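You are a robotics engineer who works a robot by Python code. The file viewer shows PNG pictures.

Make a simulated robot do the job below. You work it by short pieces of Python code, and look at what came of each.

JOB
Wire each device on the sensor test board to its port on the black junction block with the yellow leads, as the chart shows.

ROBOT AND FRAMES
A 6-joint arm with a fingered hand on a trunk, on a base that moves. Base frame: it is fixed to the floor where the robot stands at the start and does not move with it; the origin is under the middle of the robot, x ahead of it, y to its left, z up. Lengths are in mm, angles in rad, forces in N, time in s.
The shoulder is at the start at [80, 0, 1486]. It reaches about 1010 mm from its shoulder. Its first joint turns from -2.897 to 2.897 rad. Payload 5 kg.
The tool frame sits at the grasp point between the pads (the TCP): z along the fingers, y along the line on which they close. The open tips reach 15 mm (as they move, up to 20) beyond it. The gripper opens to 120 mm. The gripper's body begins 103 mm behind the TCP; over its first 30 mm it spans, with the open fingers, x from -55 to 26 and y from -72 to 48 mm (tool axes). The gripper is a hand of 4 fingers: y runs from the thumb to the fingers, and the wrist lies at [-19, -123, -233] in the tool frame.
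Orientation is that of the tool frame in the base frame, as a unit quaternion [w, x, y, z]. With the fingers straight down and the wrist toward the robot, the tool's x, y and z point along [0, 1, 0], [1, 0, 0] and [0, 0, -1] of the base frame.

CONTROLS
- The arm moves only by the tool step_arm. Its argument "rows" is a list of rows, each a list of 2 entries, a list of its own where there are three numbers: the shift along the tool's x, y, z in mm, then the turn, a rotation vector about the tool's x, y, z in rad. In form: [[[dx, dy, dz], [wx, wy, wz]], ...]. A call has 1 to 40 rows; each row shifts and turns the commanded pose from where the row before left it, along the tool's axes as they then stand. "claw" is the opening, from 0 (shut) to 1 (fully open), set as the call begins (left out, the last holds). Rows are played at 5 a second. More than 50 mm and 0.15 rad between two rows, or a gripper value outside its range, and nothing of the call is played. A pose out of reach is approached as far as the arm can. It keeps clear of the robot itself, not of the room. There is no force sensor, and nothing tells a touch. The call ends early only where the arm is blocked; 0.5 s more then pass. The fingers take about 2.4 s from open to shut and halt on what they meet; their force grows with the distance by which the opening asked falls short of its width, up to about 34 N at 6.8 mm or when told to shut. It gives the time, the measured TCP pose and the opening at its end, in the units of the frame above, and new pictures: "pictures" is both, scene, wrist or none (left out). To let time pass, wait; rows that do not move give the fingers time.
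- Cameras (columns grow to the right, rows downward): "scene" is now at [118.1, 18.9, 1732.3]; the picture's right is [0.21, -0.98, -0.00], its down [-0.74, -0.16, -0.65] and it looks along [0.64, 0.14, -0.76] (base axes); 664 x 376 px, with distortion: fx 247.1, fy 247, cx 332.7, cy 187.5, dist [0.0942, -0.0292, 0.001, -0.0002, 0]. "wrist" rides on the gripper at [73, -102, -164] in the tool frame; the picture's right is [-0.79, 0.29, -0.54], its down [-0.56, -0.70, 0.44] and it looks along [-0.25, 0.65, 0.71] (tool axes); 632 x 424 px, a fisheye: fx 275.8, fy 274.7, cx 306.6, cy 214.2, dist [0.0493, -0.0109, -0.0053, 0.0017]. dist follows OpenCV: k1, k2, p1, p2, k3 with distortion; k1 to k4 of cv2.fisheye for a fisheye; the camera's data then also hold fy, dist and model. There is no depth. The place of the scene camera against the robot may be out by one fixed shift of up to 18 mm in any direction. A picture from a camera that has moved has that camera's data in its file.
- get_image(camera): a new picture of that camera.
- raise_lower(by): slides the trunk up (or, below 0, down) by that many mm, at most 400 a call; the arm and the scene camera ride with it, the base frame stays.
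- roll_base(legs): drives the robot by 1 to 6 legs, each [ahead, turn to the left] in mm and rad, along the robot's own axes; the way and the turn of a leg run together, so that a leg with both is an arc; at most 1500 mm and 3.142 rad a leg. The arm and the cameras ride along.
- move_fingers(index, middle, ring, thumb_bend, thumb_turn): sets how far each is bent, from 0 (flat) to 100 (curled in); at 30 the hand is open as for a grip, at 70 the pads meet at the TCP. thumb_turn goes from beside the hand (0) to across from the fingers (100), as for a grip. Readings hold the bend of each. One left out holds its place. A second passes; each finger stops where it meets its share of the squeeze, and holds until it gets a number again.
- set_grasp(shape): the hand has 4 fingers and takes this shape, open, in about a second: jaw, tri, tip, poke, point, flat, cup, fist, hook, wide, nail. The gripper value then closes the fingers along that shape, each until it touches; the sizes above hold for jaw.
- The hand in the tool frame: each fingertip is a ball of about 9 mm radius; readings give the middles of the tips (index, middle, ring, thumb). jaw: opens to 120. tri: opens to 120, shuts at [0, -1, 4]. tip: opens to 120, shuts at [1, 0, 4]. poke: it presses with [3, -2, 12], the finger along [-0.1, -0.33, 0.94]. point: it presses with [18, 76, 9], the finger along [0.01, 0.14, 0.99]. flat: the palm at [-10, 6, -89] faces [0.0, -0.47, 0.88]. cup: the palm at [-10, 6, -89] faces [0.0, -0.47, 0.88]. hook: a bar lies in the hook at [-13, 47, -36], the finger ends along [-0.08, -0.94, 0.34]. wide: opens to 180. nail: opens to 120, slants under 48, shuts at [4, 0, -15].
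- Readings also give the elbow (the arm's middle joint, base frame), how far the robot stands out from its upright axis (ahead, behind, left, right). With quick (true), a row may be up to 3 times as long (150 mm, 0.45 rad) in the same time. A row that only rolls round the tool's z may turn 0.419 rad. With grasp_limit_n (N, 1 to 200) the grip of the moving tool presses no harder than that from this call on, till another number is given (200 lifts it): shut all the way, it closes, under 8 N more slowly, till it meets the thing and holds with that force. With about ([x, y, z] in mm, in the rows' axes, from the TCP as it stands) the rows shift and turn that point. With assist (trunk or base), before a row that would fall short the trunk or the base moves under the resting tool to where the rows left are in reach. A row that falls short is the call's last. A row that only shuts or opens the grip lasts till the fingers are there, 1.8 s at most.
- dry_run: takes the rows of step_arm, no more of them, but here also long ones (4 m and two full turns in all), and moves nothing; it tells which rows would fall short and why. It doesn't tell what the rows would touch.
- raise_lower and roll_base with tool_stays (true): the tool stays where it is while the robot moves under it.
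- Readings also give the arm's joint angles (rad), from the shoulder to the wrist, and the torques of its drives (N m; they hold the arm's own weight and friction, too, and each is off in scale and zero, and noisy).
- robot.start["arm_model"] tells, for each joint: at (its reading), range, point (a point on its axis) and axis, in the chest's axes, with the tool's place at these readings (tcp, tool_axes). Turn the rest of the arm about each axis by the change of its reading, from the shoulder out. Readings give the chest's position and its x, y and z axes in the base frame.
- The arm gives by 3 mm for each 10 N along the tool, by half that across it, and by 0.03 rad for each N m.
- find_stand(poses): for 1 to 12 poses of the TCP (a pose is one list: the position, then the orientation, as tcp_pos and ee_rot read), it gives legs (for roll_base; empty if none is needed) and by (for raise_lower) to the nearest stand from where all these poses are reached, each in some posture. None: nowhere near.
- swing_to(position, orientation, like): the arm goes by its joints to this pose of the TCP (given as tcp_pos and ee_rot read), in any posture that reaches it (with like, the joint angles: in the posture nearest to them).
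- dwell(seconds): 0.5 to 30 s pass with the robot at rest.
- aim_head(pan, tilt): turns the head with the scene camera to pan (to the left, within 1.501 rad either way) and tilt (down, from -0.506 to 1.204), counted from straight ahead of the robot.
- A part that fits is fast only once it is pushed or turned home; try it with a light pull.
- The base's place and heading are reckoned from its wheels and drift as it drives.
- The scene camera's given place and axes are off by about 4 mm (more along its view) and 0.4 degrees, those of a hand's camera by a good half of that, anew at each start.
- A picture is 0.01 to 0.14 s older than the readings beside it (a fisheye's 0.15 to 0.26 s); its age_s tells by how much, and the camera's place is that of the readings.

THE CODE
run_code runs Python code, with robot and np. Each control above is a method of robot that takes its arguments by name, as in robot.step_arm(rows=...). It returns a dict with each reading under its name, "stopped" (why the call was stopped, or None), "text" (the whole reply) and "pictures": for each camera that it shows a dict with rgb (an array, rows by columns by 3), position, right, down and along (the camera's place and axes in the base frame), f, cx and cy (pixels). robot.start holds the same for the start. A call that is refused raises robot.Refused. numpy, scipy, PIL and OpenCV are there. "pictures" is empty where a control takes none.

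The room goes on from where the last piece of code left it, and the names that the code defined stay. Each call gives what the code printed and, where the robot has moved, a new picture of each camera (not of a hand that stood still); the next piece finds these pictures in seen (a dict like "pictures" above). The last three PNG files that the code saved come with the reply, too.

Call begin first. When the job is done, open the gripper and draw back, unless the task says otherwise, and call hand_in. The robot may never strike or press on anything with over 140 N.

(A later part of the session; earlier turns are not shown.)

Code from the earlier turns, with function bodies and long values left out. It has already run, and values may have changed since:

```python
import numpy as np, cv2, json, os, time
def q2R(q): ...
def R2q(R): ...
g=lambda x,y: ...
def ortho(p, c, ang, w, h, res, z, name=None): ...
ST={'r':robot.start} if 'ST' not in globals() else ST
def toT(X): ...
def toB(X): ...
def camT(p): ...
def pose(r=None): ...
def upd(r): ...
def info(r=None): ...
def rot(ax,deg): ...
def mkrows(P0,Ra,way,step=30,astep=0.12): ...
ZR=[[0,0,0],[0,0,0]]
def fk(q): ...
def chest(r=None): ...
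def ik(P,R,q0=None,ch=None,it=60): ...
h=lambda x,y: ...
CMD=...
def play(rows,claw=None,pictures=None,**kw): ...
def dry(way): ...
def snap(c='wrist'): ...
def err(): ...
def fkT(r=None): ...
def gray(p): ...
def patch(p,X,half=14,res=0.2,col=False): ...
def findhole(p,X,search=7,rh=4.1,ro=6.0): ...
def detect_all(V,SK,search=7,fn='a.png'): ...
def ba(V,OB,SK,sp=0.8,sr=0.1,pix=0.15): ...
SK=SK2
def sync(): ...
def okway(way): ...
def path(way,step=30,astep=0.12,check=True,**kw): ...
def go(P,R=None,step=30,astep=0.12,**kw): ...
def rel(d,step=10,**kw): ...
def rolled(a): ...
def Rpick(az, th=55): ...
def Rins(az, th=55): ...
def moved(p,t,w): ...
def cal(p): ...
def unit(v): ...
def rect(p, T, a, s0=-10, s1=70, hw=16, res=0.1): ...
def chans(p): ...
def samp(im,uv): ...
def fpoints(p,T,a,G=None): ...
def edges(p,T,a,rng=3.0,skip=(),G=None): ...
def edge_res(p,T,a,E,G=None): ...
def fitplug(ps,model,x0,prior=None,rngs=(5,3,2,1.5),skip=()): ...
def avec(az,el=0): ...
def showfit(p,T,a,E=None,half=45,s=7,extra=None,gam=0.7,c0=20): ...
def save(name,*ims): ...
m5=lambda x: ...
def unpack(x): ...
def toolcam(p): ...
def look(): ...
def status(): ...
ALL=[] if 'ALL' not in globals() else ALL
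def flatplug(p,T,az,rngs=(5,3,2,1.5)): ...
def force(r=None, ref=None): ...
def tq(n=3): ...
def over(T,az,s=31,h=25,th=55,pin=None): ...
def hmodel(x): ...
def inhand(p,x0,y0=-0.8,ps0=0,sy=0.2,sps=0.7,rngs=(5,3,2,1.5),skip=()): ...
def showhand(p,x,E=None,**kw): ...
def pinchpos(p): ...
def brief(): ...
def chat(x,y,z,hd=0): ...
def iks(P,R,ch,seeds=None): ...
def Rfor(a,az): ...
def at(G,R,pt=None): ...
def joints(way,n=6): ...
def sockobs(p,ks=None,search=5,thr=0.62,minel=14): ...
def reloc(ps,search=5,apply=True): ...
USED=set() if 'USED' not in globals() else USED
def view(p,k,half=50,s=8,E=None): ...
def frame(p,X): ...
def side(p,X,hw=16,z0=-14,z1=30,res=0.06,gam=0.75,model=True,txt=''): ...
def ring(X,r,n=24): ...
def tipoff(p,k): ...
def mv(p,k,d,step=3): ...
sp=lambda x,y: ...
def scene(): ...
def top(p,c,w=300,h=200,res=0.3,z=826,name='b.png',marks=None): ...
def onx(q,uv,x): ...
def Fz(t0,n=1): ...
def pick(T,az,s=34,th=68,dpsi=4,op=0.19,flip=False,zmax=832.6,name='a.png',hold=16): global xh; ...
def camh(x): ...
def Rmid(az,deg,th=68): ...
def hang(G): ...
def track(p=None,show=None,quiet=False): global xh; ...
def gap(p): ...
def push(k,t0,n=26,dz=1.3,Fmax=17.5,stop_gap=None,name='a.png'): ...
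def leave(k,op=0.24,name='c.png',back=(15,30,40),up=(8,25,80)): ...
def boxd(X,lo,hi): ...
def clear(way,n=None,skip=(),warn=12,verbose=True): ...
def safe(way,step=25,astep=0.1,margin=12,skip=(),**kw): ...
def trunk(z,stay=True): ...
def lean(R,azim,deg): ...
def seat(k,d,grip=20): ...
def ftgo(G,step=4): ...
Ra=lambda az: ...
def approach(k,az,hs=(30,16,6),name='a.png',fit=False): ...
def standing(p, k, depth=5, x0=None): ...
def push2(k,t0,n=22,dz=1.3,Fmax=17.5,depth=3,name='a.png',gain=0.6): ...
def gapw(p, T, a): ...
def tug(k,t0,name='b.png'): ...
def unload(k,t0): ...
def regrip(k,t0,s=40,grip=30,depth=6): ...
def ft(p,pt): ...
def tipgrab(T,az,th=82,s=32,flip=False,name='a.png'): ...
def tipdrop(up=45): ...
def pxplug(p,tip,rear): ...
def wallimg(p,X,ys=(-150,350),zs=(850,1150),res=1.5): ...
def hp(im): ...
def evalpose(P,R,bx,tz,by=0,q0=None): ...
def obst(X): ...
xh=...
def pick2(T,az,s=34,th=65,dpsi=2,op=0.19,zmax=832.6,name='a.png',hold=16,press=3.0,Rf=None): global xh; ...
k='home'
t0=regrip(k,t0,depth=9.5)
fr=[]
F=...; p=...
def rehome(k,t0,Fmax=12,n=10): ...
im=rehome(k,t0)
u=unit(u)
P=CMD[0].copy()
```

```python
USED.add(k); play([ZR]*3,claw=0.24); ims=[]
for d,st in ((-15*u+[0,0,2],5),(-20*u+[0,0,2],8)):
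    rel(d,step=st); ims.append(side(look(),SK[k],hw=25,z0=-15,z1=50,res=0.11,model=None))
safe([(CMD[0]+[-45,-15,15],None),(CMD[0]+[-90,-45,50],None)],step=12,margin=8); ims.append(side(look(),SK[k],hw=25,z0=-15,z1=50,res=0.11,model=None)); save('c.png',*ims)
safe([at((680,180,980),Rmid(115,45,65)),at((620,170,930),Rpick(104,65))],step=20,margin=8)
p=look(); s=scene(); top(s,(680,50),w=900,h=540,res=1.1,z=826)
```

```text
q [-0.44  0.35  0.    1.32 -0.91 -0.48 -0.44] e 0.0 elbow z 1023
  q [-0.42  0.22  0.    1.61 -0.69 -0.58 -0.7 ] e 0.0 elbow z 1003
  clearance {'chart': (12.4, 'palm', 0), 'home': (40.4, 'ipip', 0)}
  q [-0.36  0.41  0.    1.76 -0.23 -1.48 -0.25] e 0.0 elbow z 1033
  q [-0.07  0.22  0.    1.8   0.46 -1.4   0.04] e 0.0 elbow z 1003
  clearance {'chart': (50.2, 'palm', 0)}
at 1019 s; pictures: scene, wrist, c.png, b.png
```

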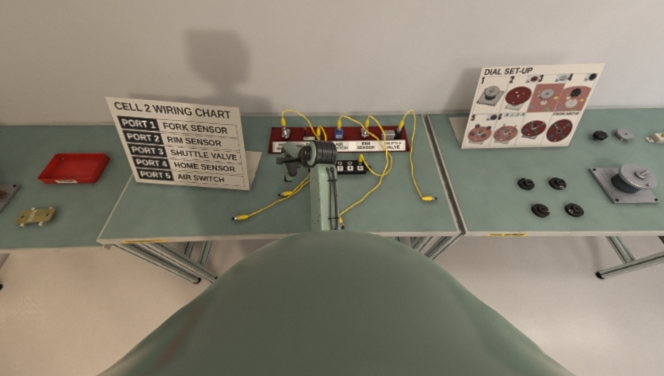

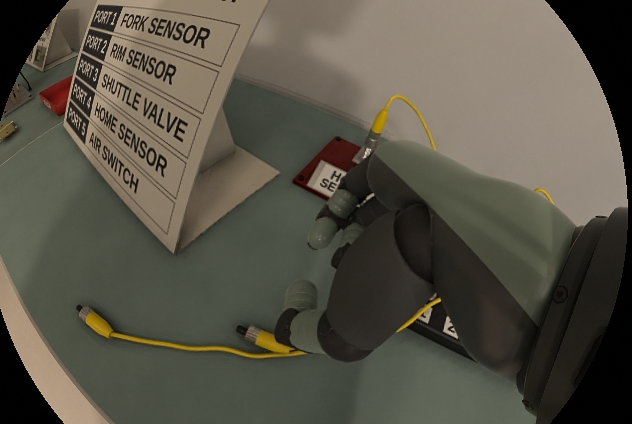

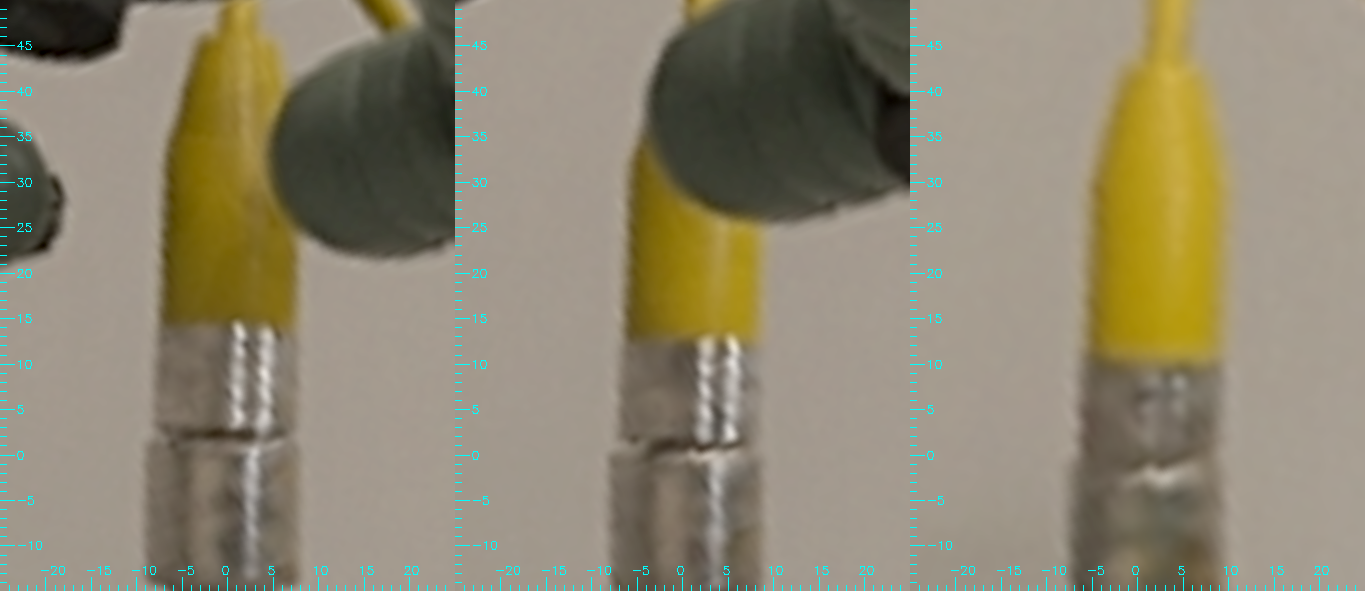

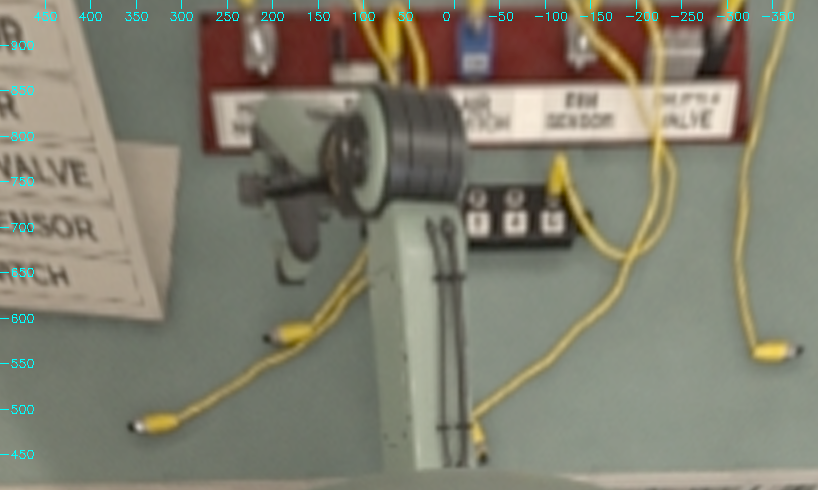

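```python
safe([at((560,95,900),Rpick(104,65))],step=20,margin=8)
p=look(); top(p,(600,150),w=260,h=200,res=0.28,z=827)
```

```text
q [ 0.11  0.07  0.    1.91  0.56 -1.45 -0.12] e 0.0 elbow z 988
  clearance {}
at 1021 s; pictures: scene, wrist, b.png
```

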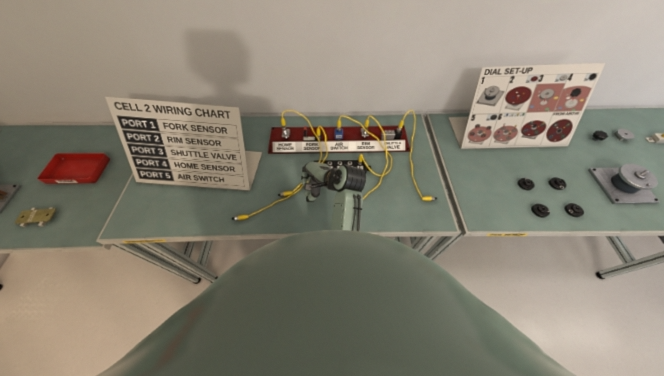

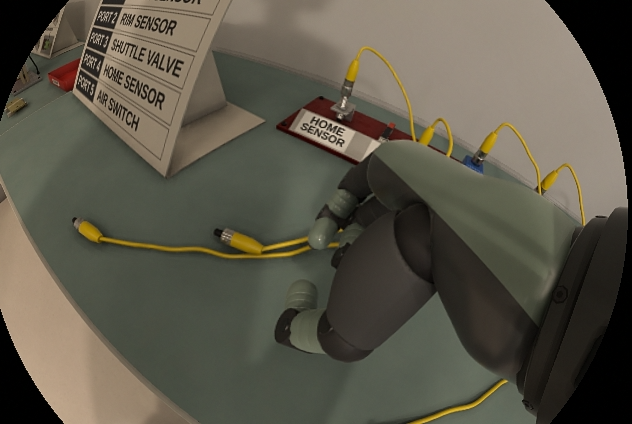

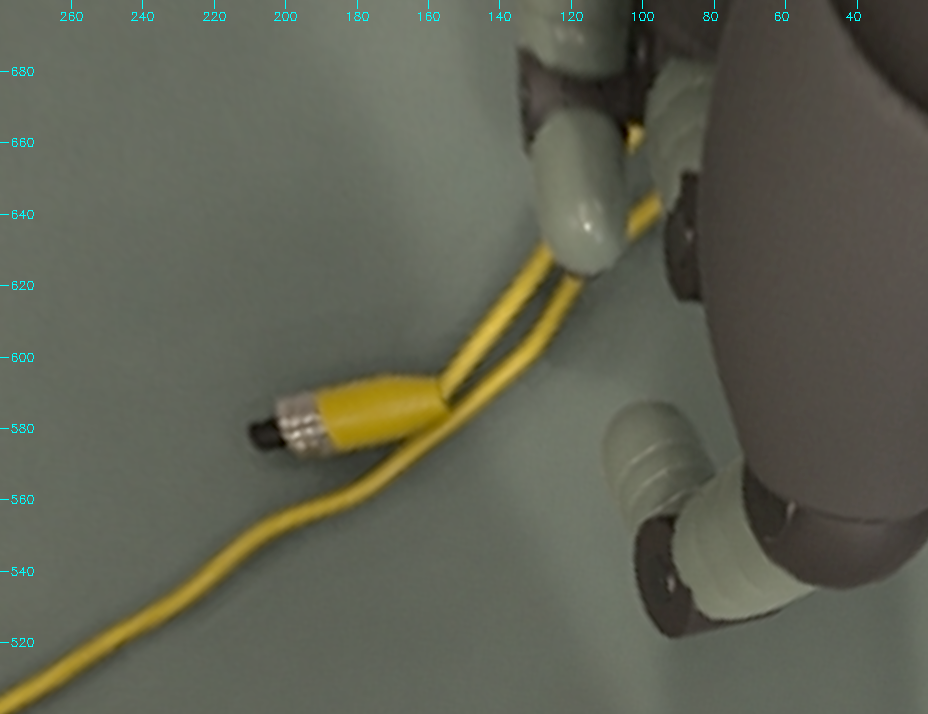

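```python
T,a,az,E,q=flatplug(p,(578,210),100); print(T,az,q)
play([ZR],claw=0.115,grasp_limit_n=4)
Rt=Rpick(az,80); G=np.array([T[0],T[1],875.])-2.5*avec(az)
safe([at(G,Rt),at(G-[0,0,25],Rt)],step=12,margin=3)
p=look(); T,a,az,E,q=flatplug(p,T,az); d=T-2.5*avec(az)-pinchpos(p); print(T,az,q,d,brief()); i1=showfit(p,T,a,E,half=50,s=5)
assert q[0]>30 and np.hypot(*d[:2])<8
rel([d[0]+0.8,d[1],0]); rel([0,0,839-pinchpos(p)[2]],step=4); t0=tq(3)
for i in range(9):
    rel([0,0,-1.4]); F=Fz(t0,2); p=look()
    if F[2]>1.7 or np.linalg.norm(F)>4.5: break
print(pinchpos(p),F,brief()); save('a.png',i1,showfit(p,T,a,half=50,s=5))
```

```text
[576.198 207.346 829.6  ] 101.78167510704156 (81, 0.1)
  q [-0.3   0.1   0.    1.86  0.08 -1.3   0.16] e 0.0 elbow z 991
  q [-0.3   0.09  0.    1.8   0.09 -1.23  0.15] e 0.001 elbow z 990
  clearance {'table': (27.7, 'thumbIP', 1)}
[575.768 207.734 829.6  ] 99.09188528356032 (14, 0.1) [ -0.037  -0.419 -20.735] open 13.7 idx [5.0, 16.0, -14.3] thumb [3.2, -17.1, -15.3]
Traceback (most recent call last):
  File "code157", line 6, in <module>
    assert q[0]>30 and np.hypot(*d[:2])<8
           ^^^^^^^^^^^^^^^^^^^^^^^^^^^^^^
AssertionError
at 1025 s; pictures: scene, wrist
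```

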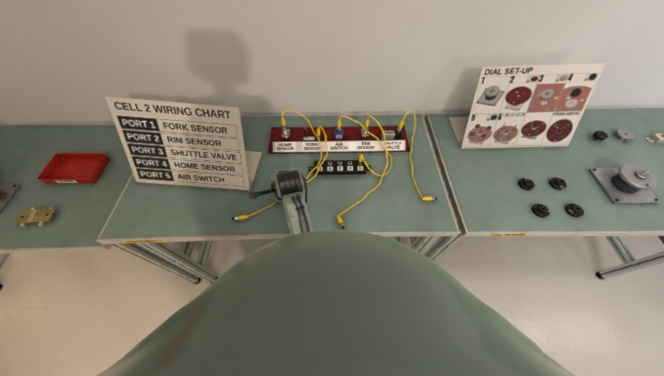

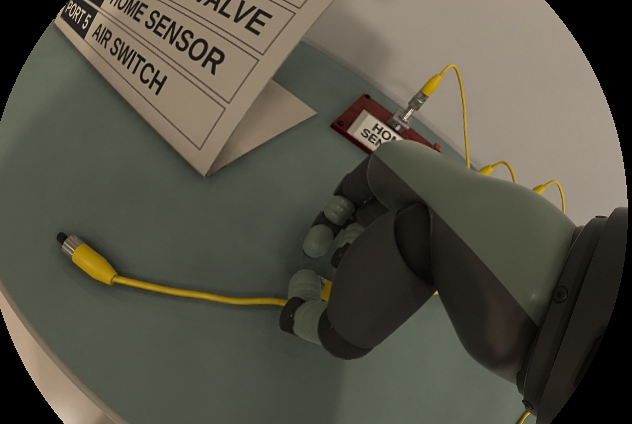

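```python
T=np.array([576.2,207.3,829.6]); az=101.8; a=avec(az)
d=T-2.5*avec(az)-pinchpos(p); rel([d[0]+0.8,d[1],0]); rel([0,0,839-pinchpos(p)[2]],step=4); t0=tq(3)
for i in range(9):
    rel([0,0,-1.4]); F=Fz(t0,2); p=look()
    if F[2]>1.7 or np.linalg.norm(F)>4.5: break
print(pinchpos(p),F,brief()); save('a.png',showfit(p,T,a,half=50,s=6))
```

```text
[578.014 205.574 831.087] [-0.481  0.602  1.777] open 13.9 idx [5.0, 16.0, -14.3] thumb [3.2, -17.1, -15.3]
at 1034 s; pictures: scene, wrist, a.png
```

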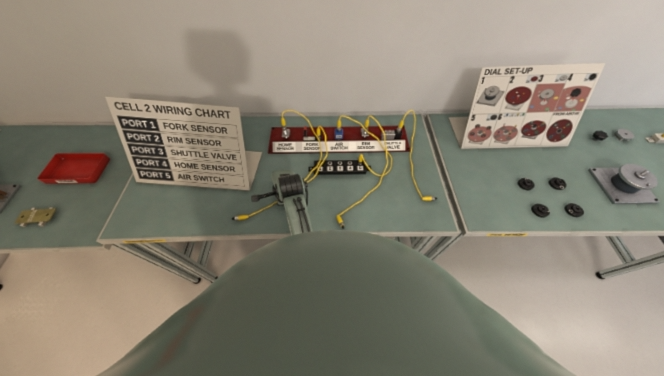

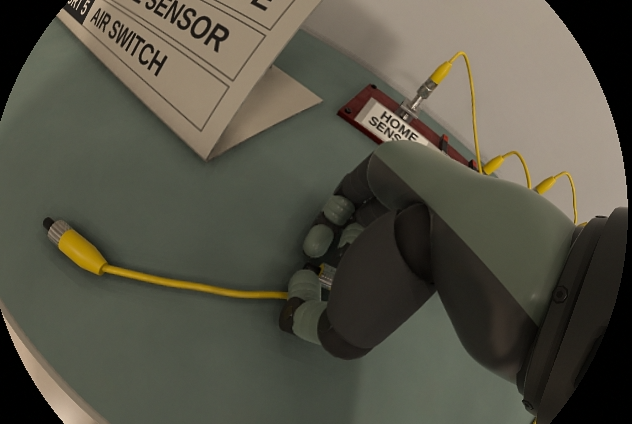

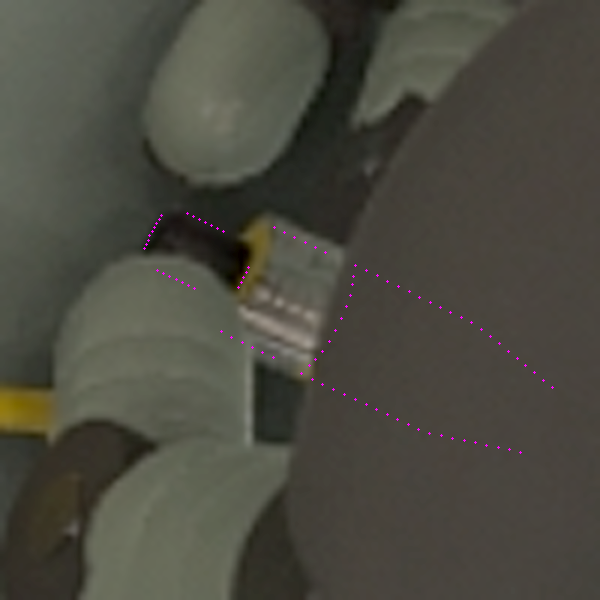

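```python
play([ZR]*5,claw=0.0,grasp_limit_n=4); print(brief())
rel([0,0,2.6],step=3); rel([8,20,0],step=5); p=look(); print(brief()); i1=p['rgb']
if ST['r']['opening']>1.5:
    rel([10,30,0],step=6); print(brief()); robot.dwell(seconds=1); rel([0,0,-1.5]); play([ZR]*3,claw=0.19); rel([0,0,12],step=6); rel([0,-30,25],step=10); robot.dwell(seconds=2)
p=look(); top(p,(600,220),w=260,h=200,res=0.28,z=827); save('a.png',i1)
```

```text
open 1.7 idx [5.4, 9.0, -14.2] thumb [2.8, -13.3, -15.5]
open 1.5 idx [5.4, 9.0, -14.2] thumb [2.4, -13.8, -16.0]
at 1038 s; pictures: scene, wrist, b.png, a.png
```

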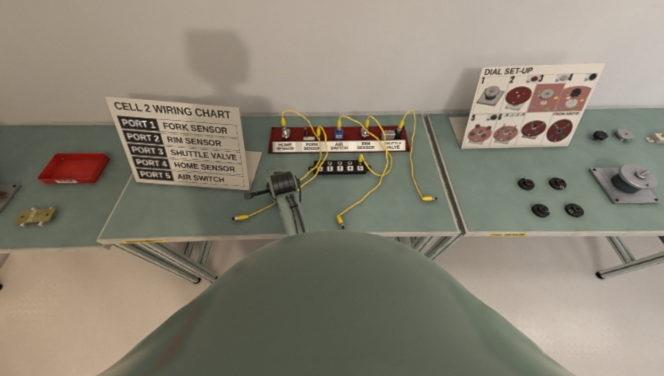

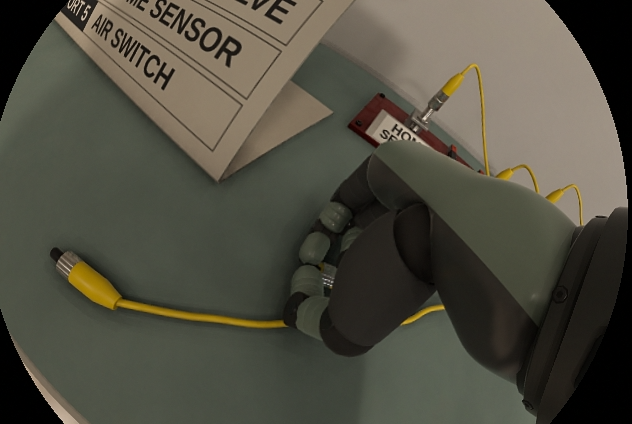

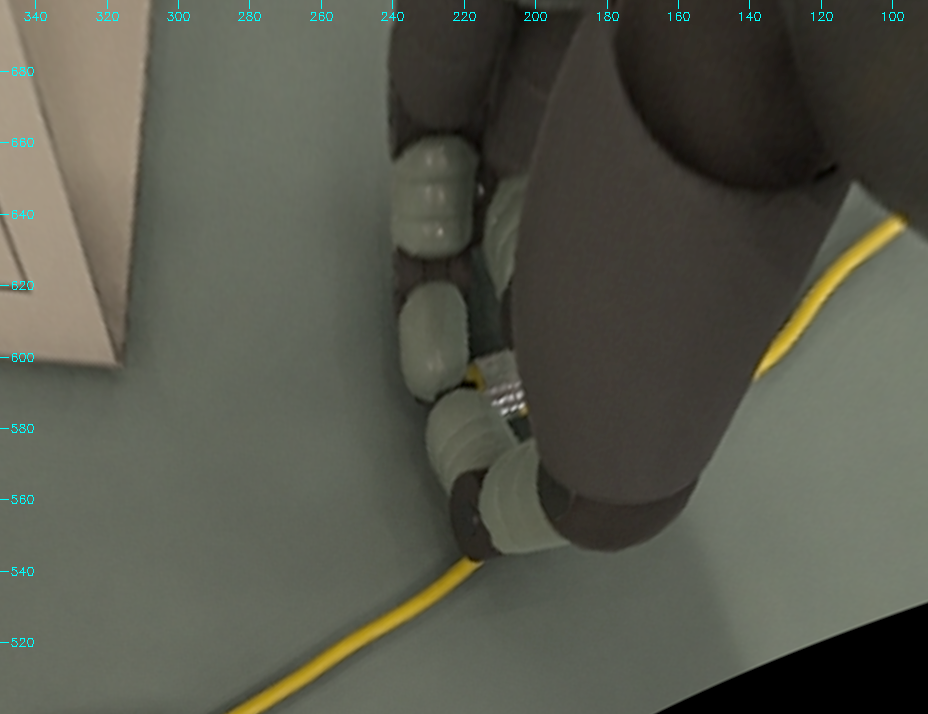

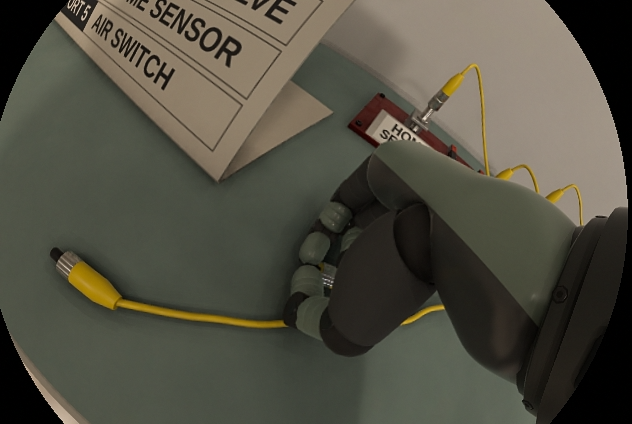

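```python
rel([14,28,0],step=6); print(brief()); robot.dwell(seconds=1); rel([0,0,-1.5]); play([ZR]*3,claw=0.19); rel([0,0,12],step=6)
safe([at((590,190,875),Rpick(95,65))],step=12,margin=3); robot.dwell(seconds=2)
p=look(); top(p,(600,220),w=260,h=200,res=0.28,z=827)
```

```text
open 1.3 idx [5.4, 9.0, -14.2] thumb [2.4, -13.8, -16.0]
  q [-0.17  0.08  0.    1.82  0.32 -1.2   0.22] e 0.0 elbow z 989
  clearance {'table': (35.5, 'rpip', 0)}
at 1047 s; pictures: scene, wrist, b.png
```

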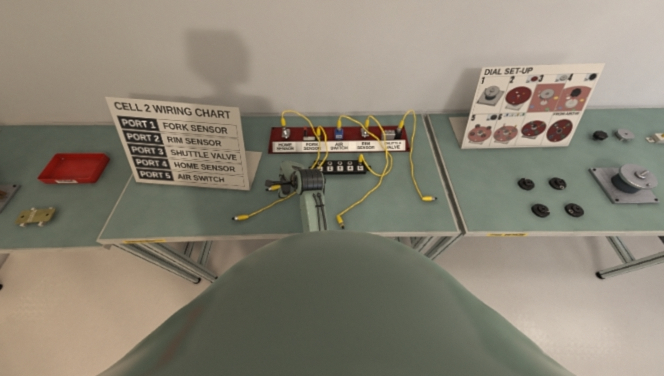

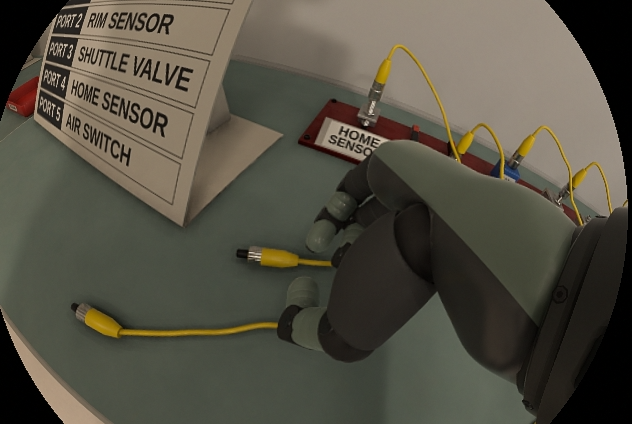

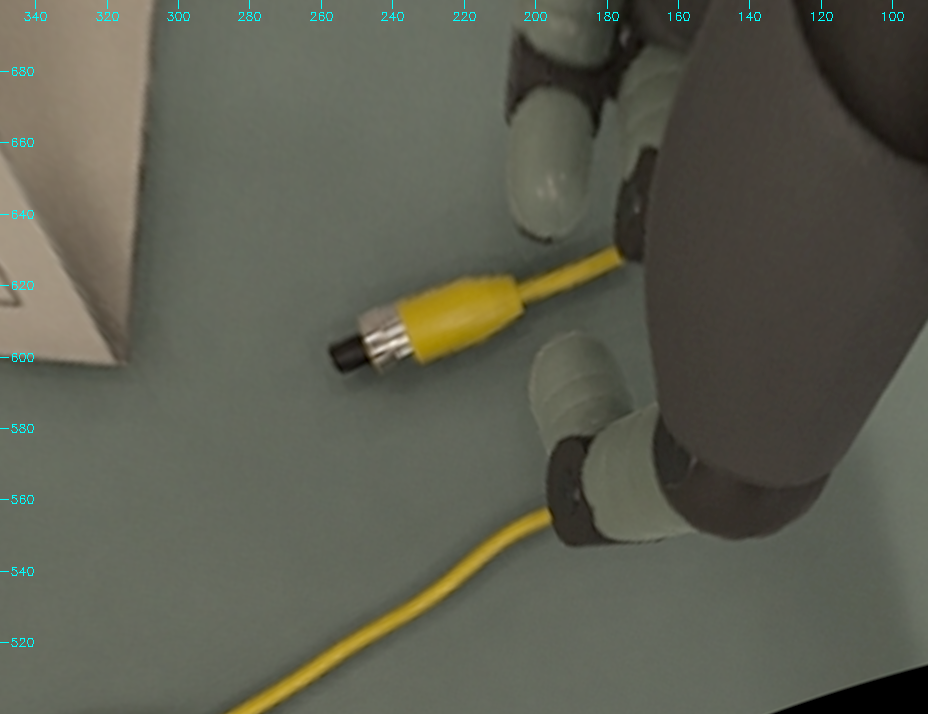

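```python
T,a,az,E,q=flatplug(p,(597,256),110,rngs=(7,5,3,2,1.5)); print(T,az,q)
G=np.array([T[0],T[1],870.])-34*avec(az)
safe([at(G,Rpick(az+2,65))],step=12,margin=5)
pick2(T,az,s=34,dpsi=2)
```

```text
[597.923 255.722 829.6  ] 108.9705826625664 (87, 0.1)
  q [-0.16  0.22  0.    1.63  0.5  -1.26 -0.07] e 0.0 elbow z 1002
  clearance {'table': (39.4, 'rpip', 0)}
plug [597.405 253.731 829.6  ] 109.01131390047541 (66, 0.19) [  1.008  -3.567 -15.529]
touch 8 [-1.508 -1.535  5.312] contact z 829.7 [610.448 221.06  830.884] open 24.5 idx [4.7, 20.7, -14.3] thumb [3.8, -21.4, -16.7]
shut [-0.766  0.428  4.463] open 9.7 idx [5.2, 10.9, -14.5] thumb [4.1, -17.9, -16.5]
lift open 8.6 idx [4.9, 11.2, -13.4] thumb [2.2, -17.6, -17.1]
hand [35.125  0.864 -4.661 63.636 -3.852] (69, 0.11) tip [593.17  253.201 836.176] axis [-0.419  0.908 -0.019] camh 34 open 8.0 idx [6.4, 9.9, -15.3] thumb [2.7, -17.1, -17.3]
at 1061 s; pictures: scene, wrist, a.png
```

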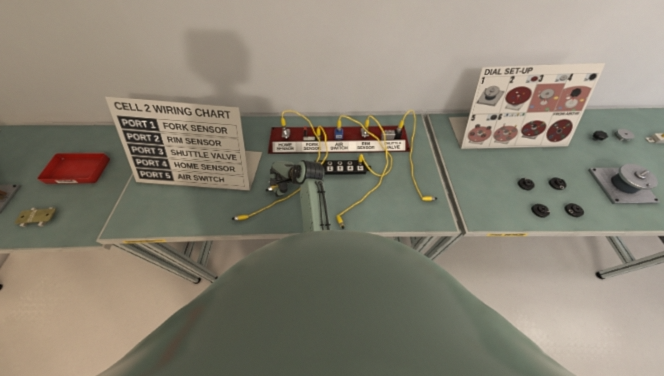

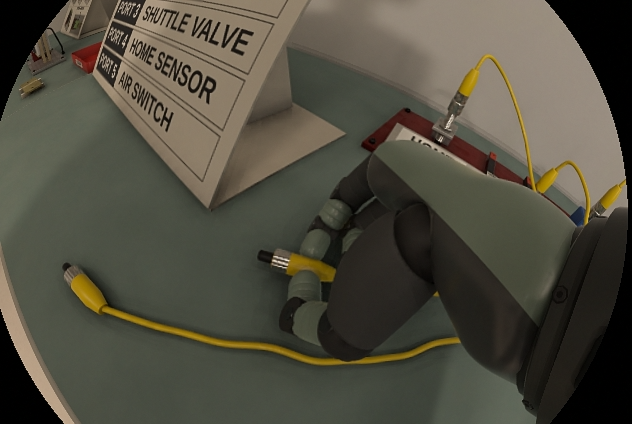

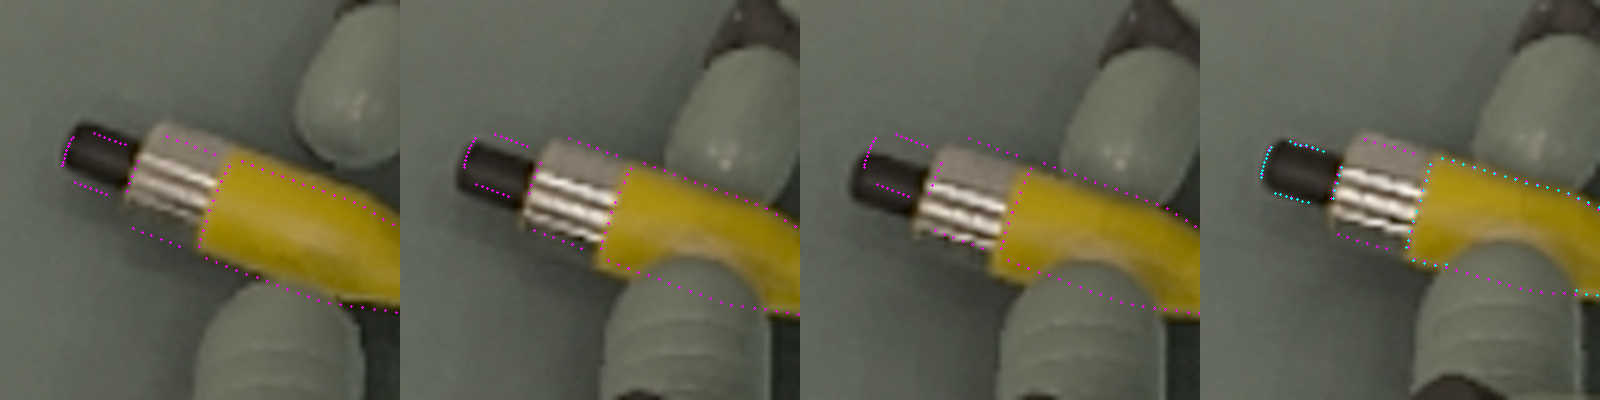

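```python
Th,ah=hmodel(xh); th_=xh[3]
w=[at((610,235,930),Rmid(110,15,th_),Th),at((660,140,1030),Rmid(108,60,th_),Th),at((720,0,1050),Rfor(ah,105),Th),at((775,-100,1030),Rfor(ah,105),Th)]
safe(w,step=22,astep=0.12,margin=3); p,E=track(show='a.png'); ps=[p]
s=scene(); save('b.png',cv2.resize(s['rgb'][40:240,200:470],None,fx=4,fy=4,interpolation=cv2.INTER_CUBIC))
```

```text
q [-0.22  0.29  0.    1.81  0.24 -1.46 -0.01] e 0.0 elbow z 1012
  q [-0.39  0.45  0.    1.9  -0.51 -1.64 -0.35] e 0.0 elbow z 1042
  q [-0.3   0.39  0.    1.79 -0.89 -1.26 -0.49] e 0.0 elbow z 1031
  q [-0.09  0.45  0.    1.63 -0.76 -1.06 -0.54] e 0.0 elbow z 1042
  clearance {'table': (35.1, 'rpip', 0)}
hand [35.182  2.025 -4.295 63.787 -2.624] (68, 0.11) tip [ 777.397 -100.022 1028.111] axis [ 0.019  0.013 -1.   ] camh 36 open 6.7 idx [5.6, 10.6, -14.9] thumb [3.3, -16.6, -16.0]
at 1067 s; pictures: scene, wrist, a.png, b.png
```

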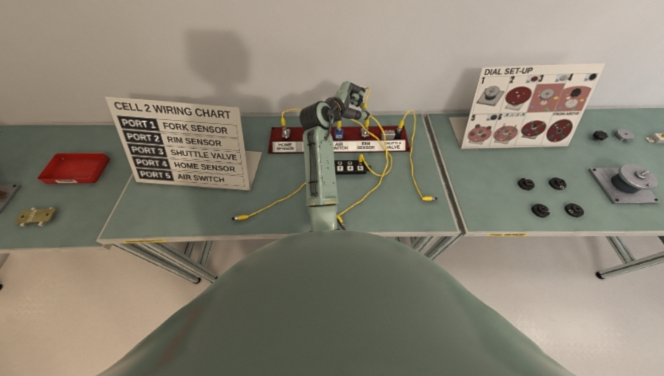

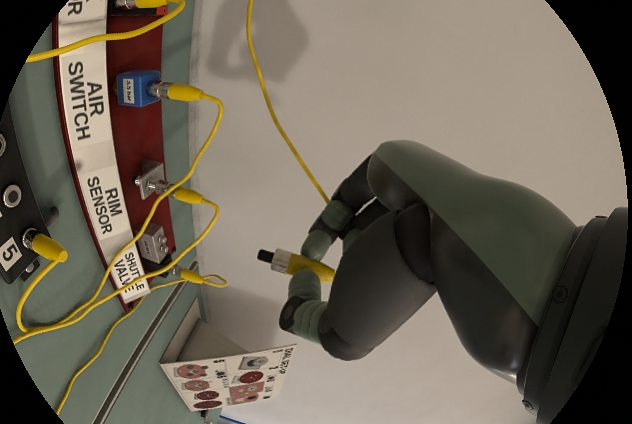

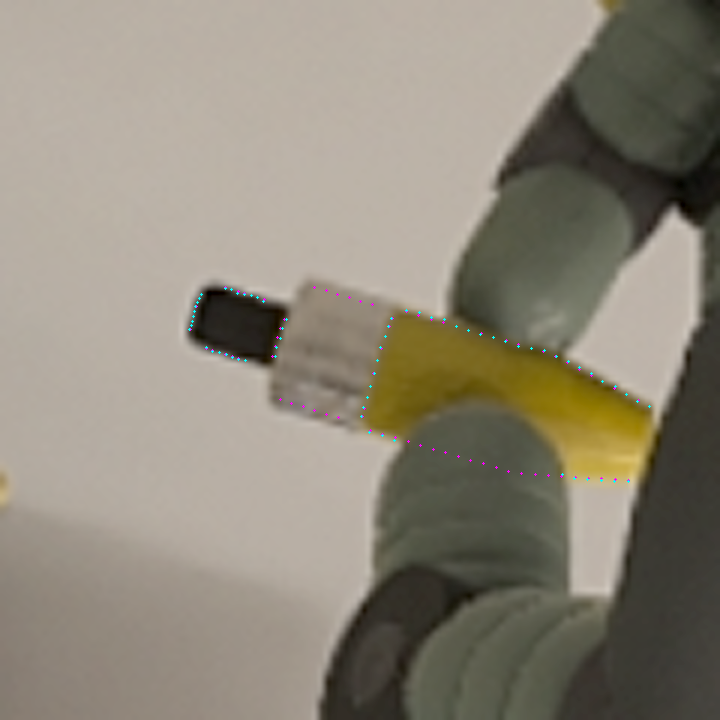

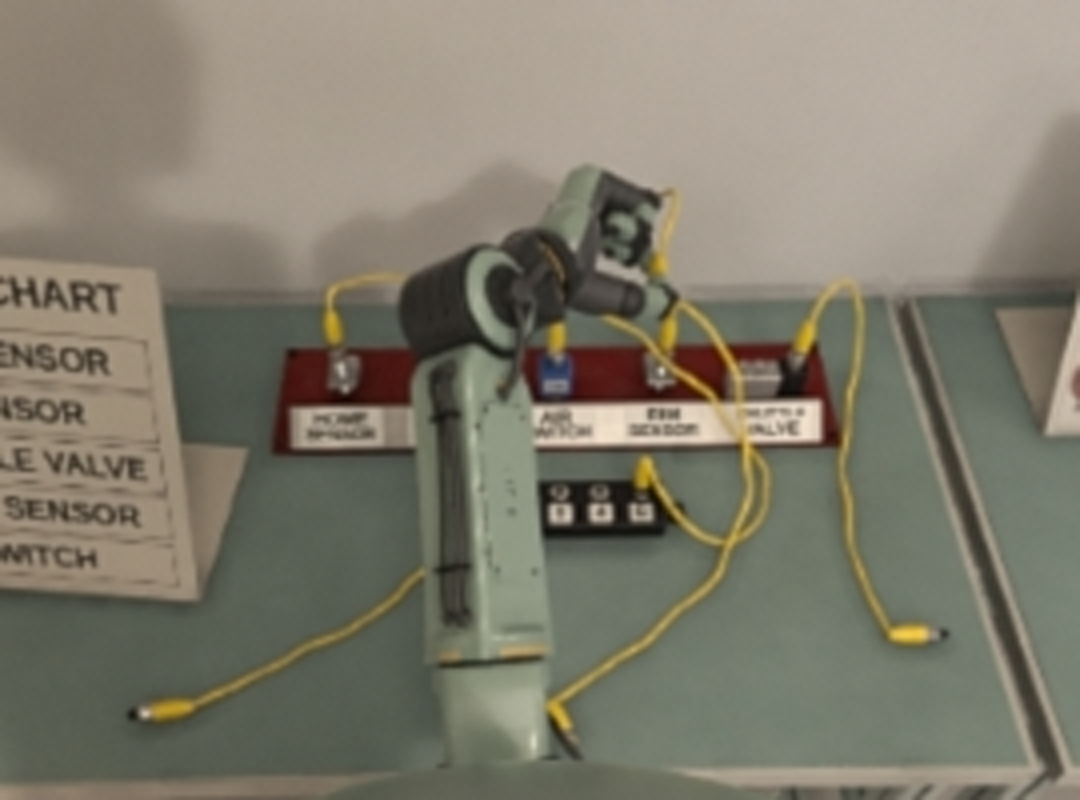

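```python
Th,ah=hmodel(xh); k='p4'
safe([at((745,-70,960),Rfor(ah,105),Th)],step=15,margin=3); ps.append(look())
safe([at(SK[k]+[0,0,55],Rfor(ah,105),Th)],step=12,margin=3); xg=xh.copy(); p,E=track(show='a.png'); ps.append(p)
for q_ in ps: print({k_:v[2].round(1) for k_,v in sockobs(q_,['p1','p2','p3','p4']).items()})
s=scene(); save('b.png',cv2.resize(s['rgb'][40:240,200:470],None,fx=4,fy=4,interpolation=cv2.INTER_CUBIC))
clear([at(SK[k]+[0,0,-10],Rfor(ah,105),Th)],skip=(k,))
```

```text
q [-0.15  0.34  0.    1.6  -0.87 -1.02 -0.39] e 0.0 elbow z 1020
  clearance {}
  q [-0.17  0.24  0.    1.58 -0.94 -0.96 -0.27] e 0.0 elbow z 1005
  clearance {'p5': (57.8, 'thumbIP', 0)}
hand [35.23   2.161 -4.205 64.537 -2.897] (66, 0.19) tip [713.13  -63.991 907.007] axis [-0.008  0.01  -1.   ] camh 33 open 6.7 idx [5.6, 10.6, -14.9] thumb [3.3, -16.6, -16.0]
{'p4': array([0.4, 0.6, 0. ])}
{'p1': array([1.4, 1. , 0. ]), 'p2': array([1.2, 1. , 0. ]), 'p3': array([1.2, 0.8, 0. ]), 'p4': array([1. , 0.8, 0. ])}
{'p1': array([2.8, 0.8, 0. ]), 'p2': array([2.6, 0.2, 0. ]), 'p3': array([ 2.8, -0.6,  0. ]), 'p4': array([ 2.8, -1. ,  0. ])}
  q [-0.17  0.23  0.    1.4  -1.07 -0.86 -0.07] e 0.0 elbow z 1004
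  clearance {'block': (20.9, 'thumbIP', 0), 'table': (33.1, 'cam', 0), 'p2': (37.6, 'palm', 0), 'p5': (38.1, 'thumbIP', 0), 'p3': (39.6, 'knuckI', 0), 'strip': (45.2, 'ipip', 0), 'p1': (48.0, 'palm', 0), 'board': (51.8, 'ipip', 0)}
at 1070 s; pictures: scene, wrist, a.png, b.png
```

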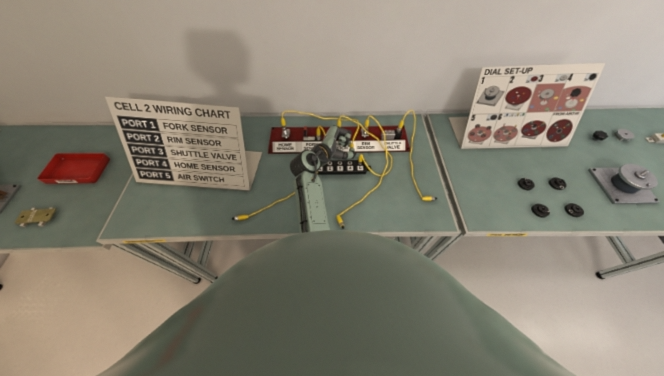

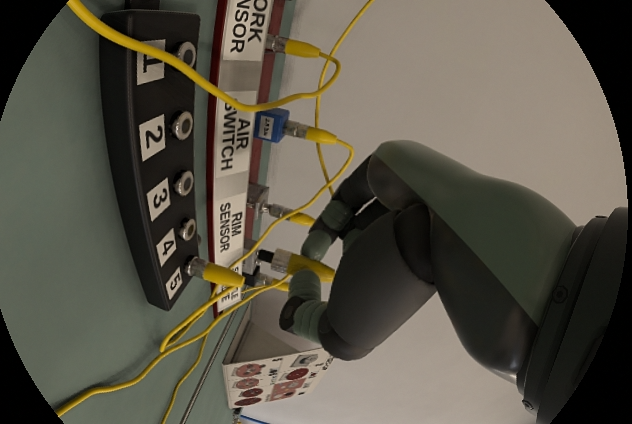

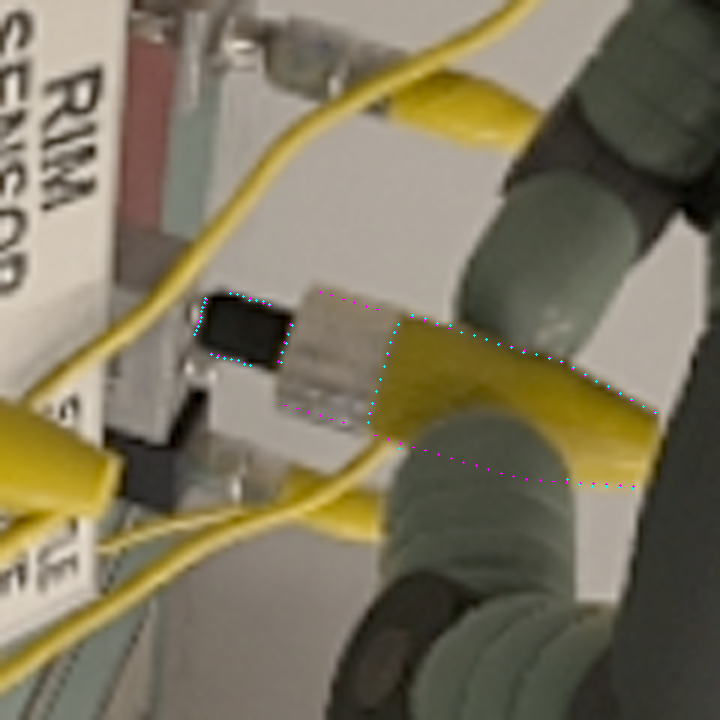

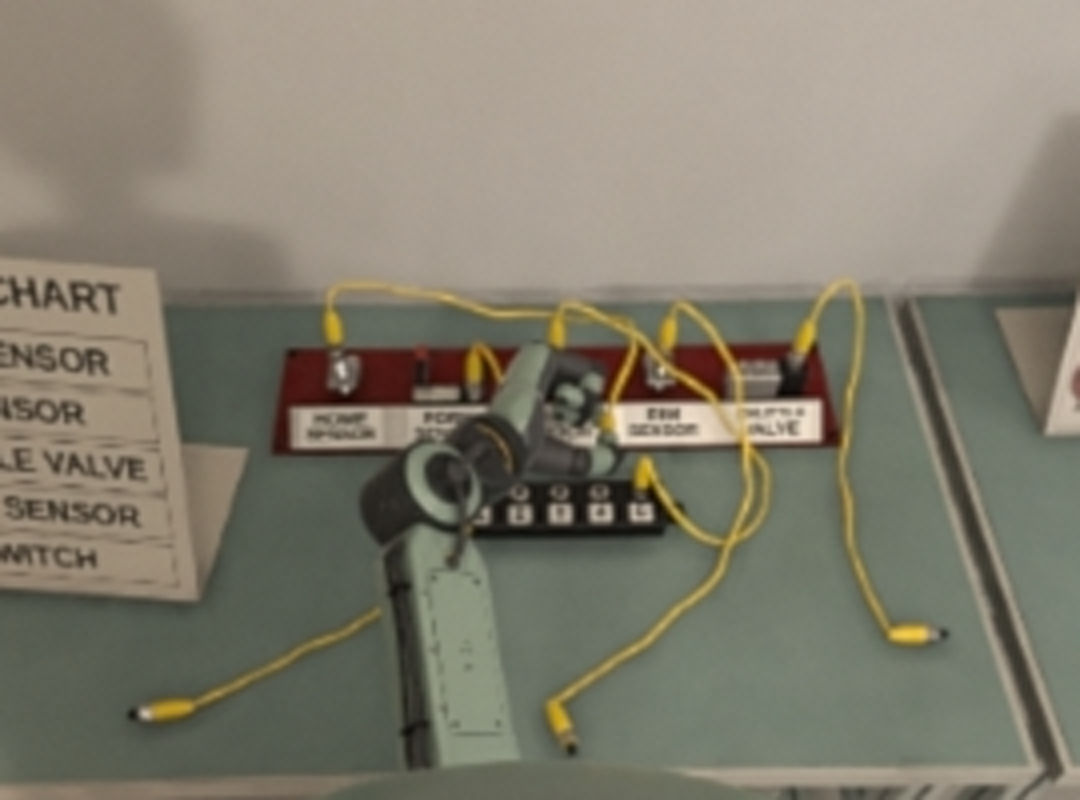

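```python
print(SK[k]); reloc(ps); print(SK[k]); p=approach(k,105)
```

```text
[713.622 -64.955 850.406]
reloc [ 0.628  0.798  0.637 -0.114] [['p4'], ['p1', 'p2', 'p3', 'p4'], ['p1', 'p2', 'p3', 'p4']] res 0.28
[714.177 -64.009 851.044]
   off [-0.258 -1.732 29.759] [ 0.011 -0.062] mean [-0.129 -0.866 29.879] open 6.7 idx [5.6, 10.6, -14.9] thumb [3.3, -16.6, -16.0]
   off [ 0.145 -0.295 16.221] [ 0.053 -0.029] mean [ 0.048 -0.098 16.074] open 6.7 idx [5.6, 10.6, -14.9] thumb [3.3, -16.6, -16.0]
   off [ 0.305 -0.596  7.314] [ 0.013 -0.133] mean [ 0.076 -0.149  6.329] open 6.7 idx [5.6, 10.6, -14.9] thumb [3.3, -16.6, -16.0]
at 1075 s; pictures: scene, wrist, a.png
```

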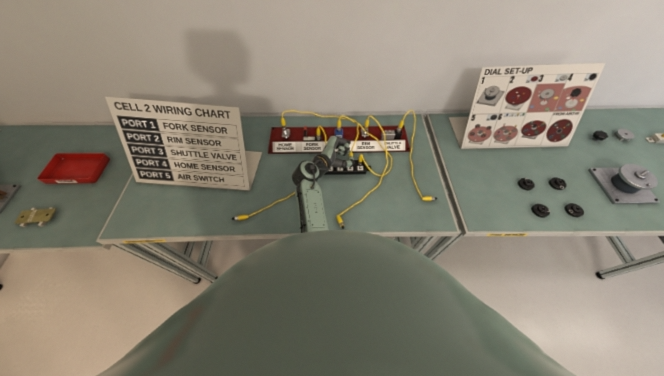

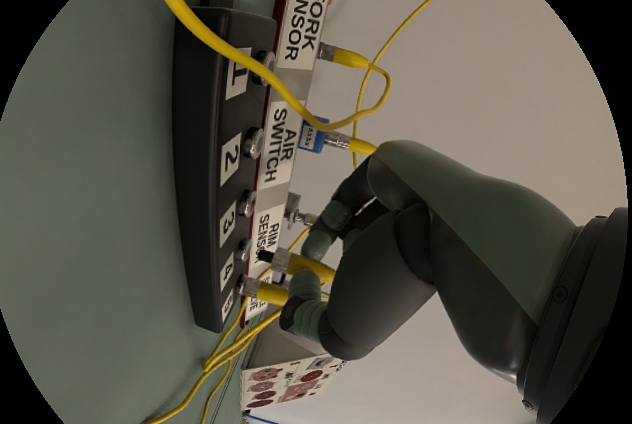

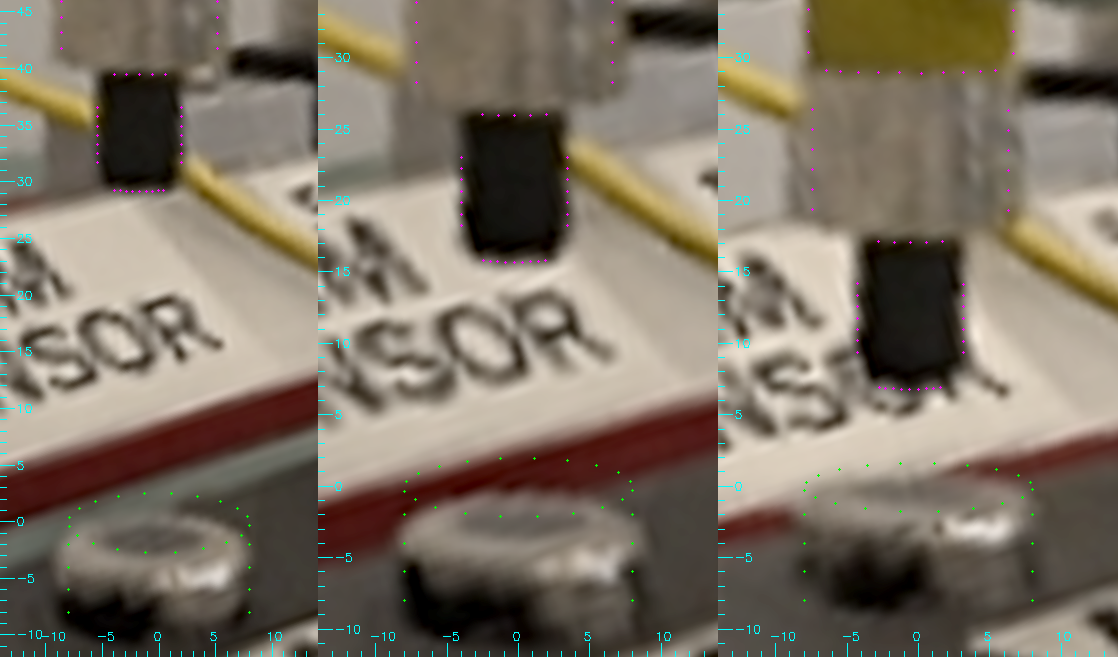

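```python
ps2=ps+ALL[-4:]
for q_ in ps2: print(q_['position'].round(1),{k_:(v[2][:2].round(1),round(v[1],2)) for k_,v in sockobs(q_,['p1','p2','p3','p4'],minel=12,search=8).items()})
x=reloc(ps2,search=8,apply=False)
```

```text
[ 641.1   34.4 1062.8] {'p4': (array([-0.4,  0. ]), 0.91)}
[611.2  66.2 996.5] {'p1': (array([0.2, 0. ]), 0.91), 'p2': (array([0. , 0.2]), 0.99), 'p3': (array([0.2, 0.2]), 0.99), 'p4': (array([0. , 0.4]), 0.94)}
[577.3  70.2 942.5] {'p1': (array([1., 0.]), 0.91), 'p2': (array([ 1. , -0.4]), 0.84), 'p3': (array([ 1.2, -1. ]), 0.73), 'p4': (array([ 1.2, -1. ]), 0.83)}
[578.6  72.2 937.8] {'p1': (array([-1.2, -0.6]), 0.92), 'p2': (array([-1.2, -0.2]), 0.84), 'p3': (array([-0.8, -0.4]), 0.78), 'p4': (array([-1.,  0.]), 0.68)}
[580.5  73.4 913.8] {'p1': (array([-3. ,  1.6]), 0.74), 'p3': (array([-2.8,  2.8]), 0.67)}
[579.9  72.2 900.1] {'p1': (array([ 3.6, -0.8]), 0.99), 'p2': (array([3.2, 4.8]), 0.67)}
[580.1  72.2 891.4] {}
reloc [ 0.218  0.114 -0.713  0.028] [['p4'], ['p1', 'p2', 'p3', 'p4'], ['p1', 'p2', 'p3', 'p4'], ['p1', 'p2', 'p3', 'p4'], ['p1', 'p3'], ['p1', 'p2']] res 0.34
at 1075 s; pictures: none, as the robot has not moved
```

```python
for k_ in SK: SK[k_]=SK[k_]+x[:3]
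mv(p,k,[0.2,0.35,-3.5]); mv(p,k,[0,0,-1.2]); t0=tq(3); p=look(); print(tipoff(p,k))
save('a.png',side(p,SK[k],z0=-12,z1=24,res=0.06,hw=14,gam=0.6))
```

```text
(array([0.484, 0.541, 1.336]), array([-0.045, -0.149]))
at 1078 s; pictures: scene, wrist, a.png
```

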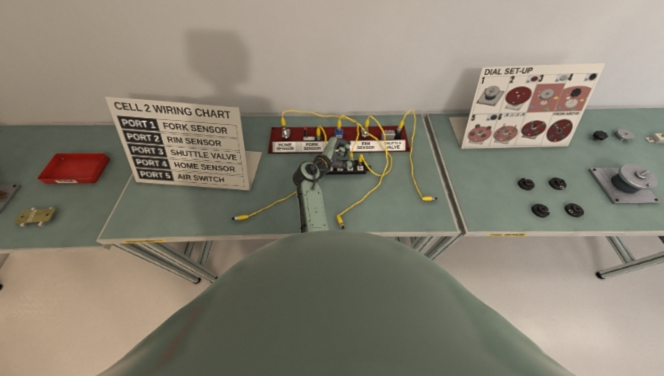

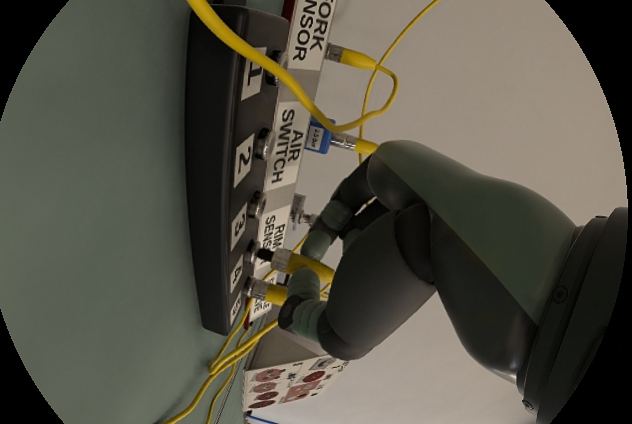

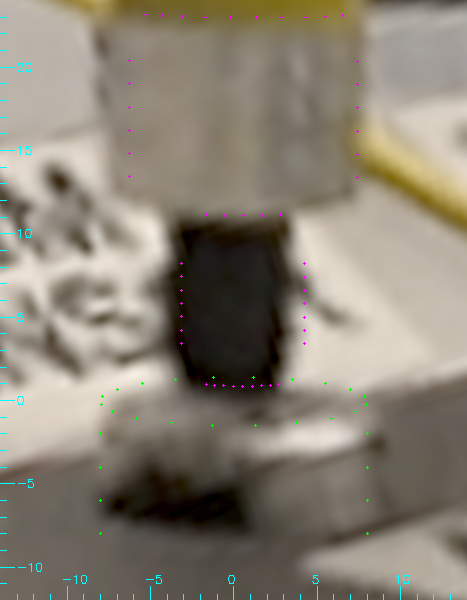

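```python
mv(p,k,[0,0.55,0]); mv(p,k,[0,0,-0.4]); t0=tq(3)
push(k,t0,stop_gap=7.5,n=8)
```

```text
0 [ 0.7  0.9 -0.2] F [ 0.8 -0.2 -0.7] gap 10.4 6.3
1 [ 1.   2.  -0.1] F [ 0.  -0.2  0.9] gap 10.6 6.3
2 [ 0.8  1.9 -1.4] F [ 1.2 -0.6  1.9] gap 9.6 6.3
3 [-0.4  1.2 -1.8] F [ 0.8 -0.3  2.1] gap 8.4 6.2
4 [-0.2  1.9 -2.8] F [0.6 0.2 4.2] gap 8.4 6.2
5 [ 1.1  1.5 -3.3] F [-0.8  0.6  5.2] gap 7.4 6.2
at 1084 s; pictures: scene, wrist, a.png
```

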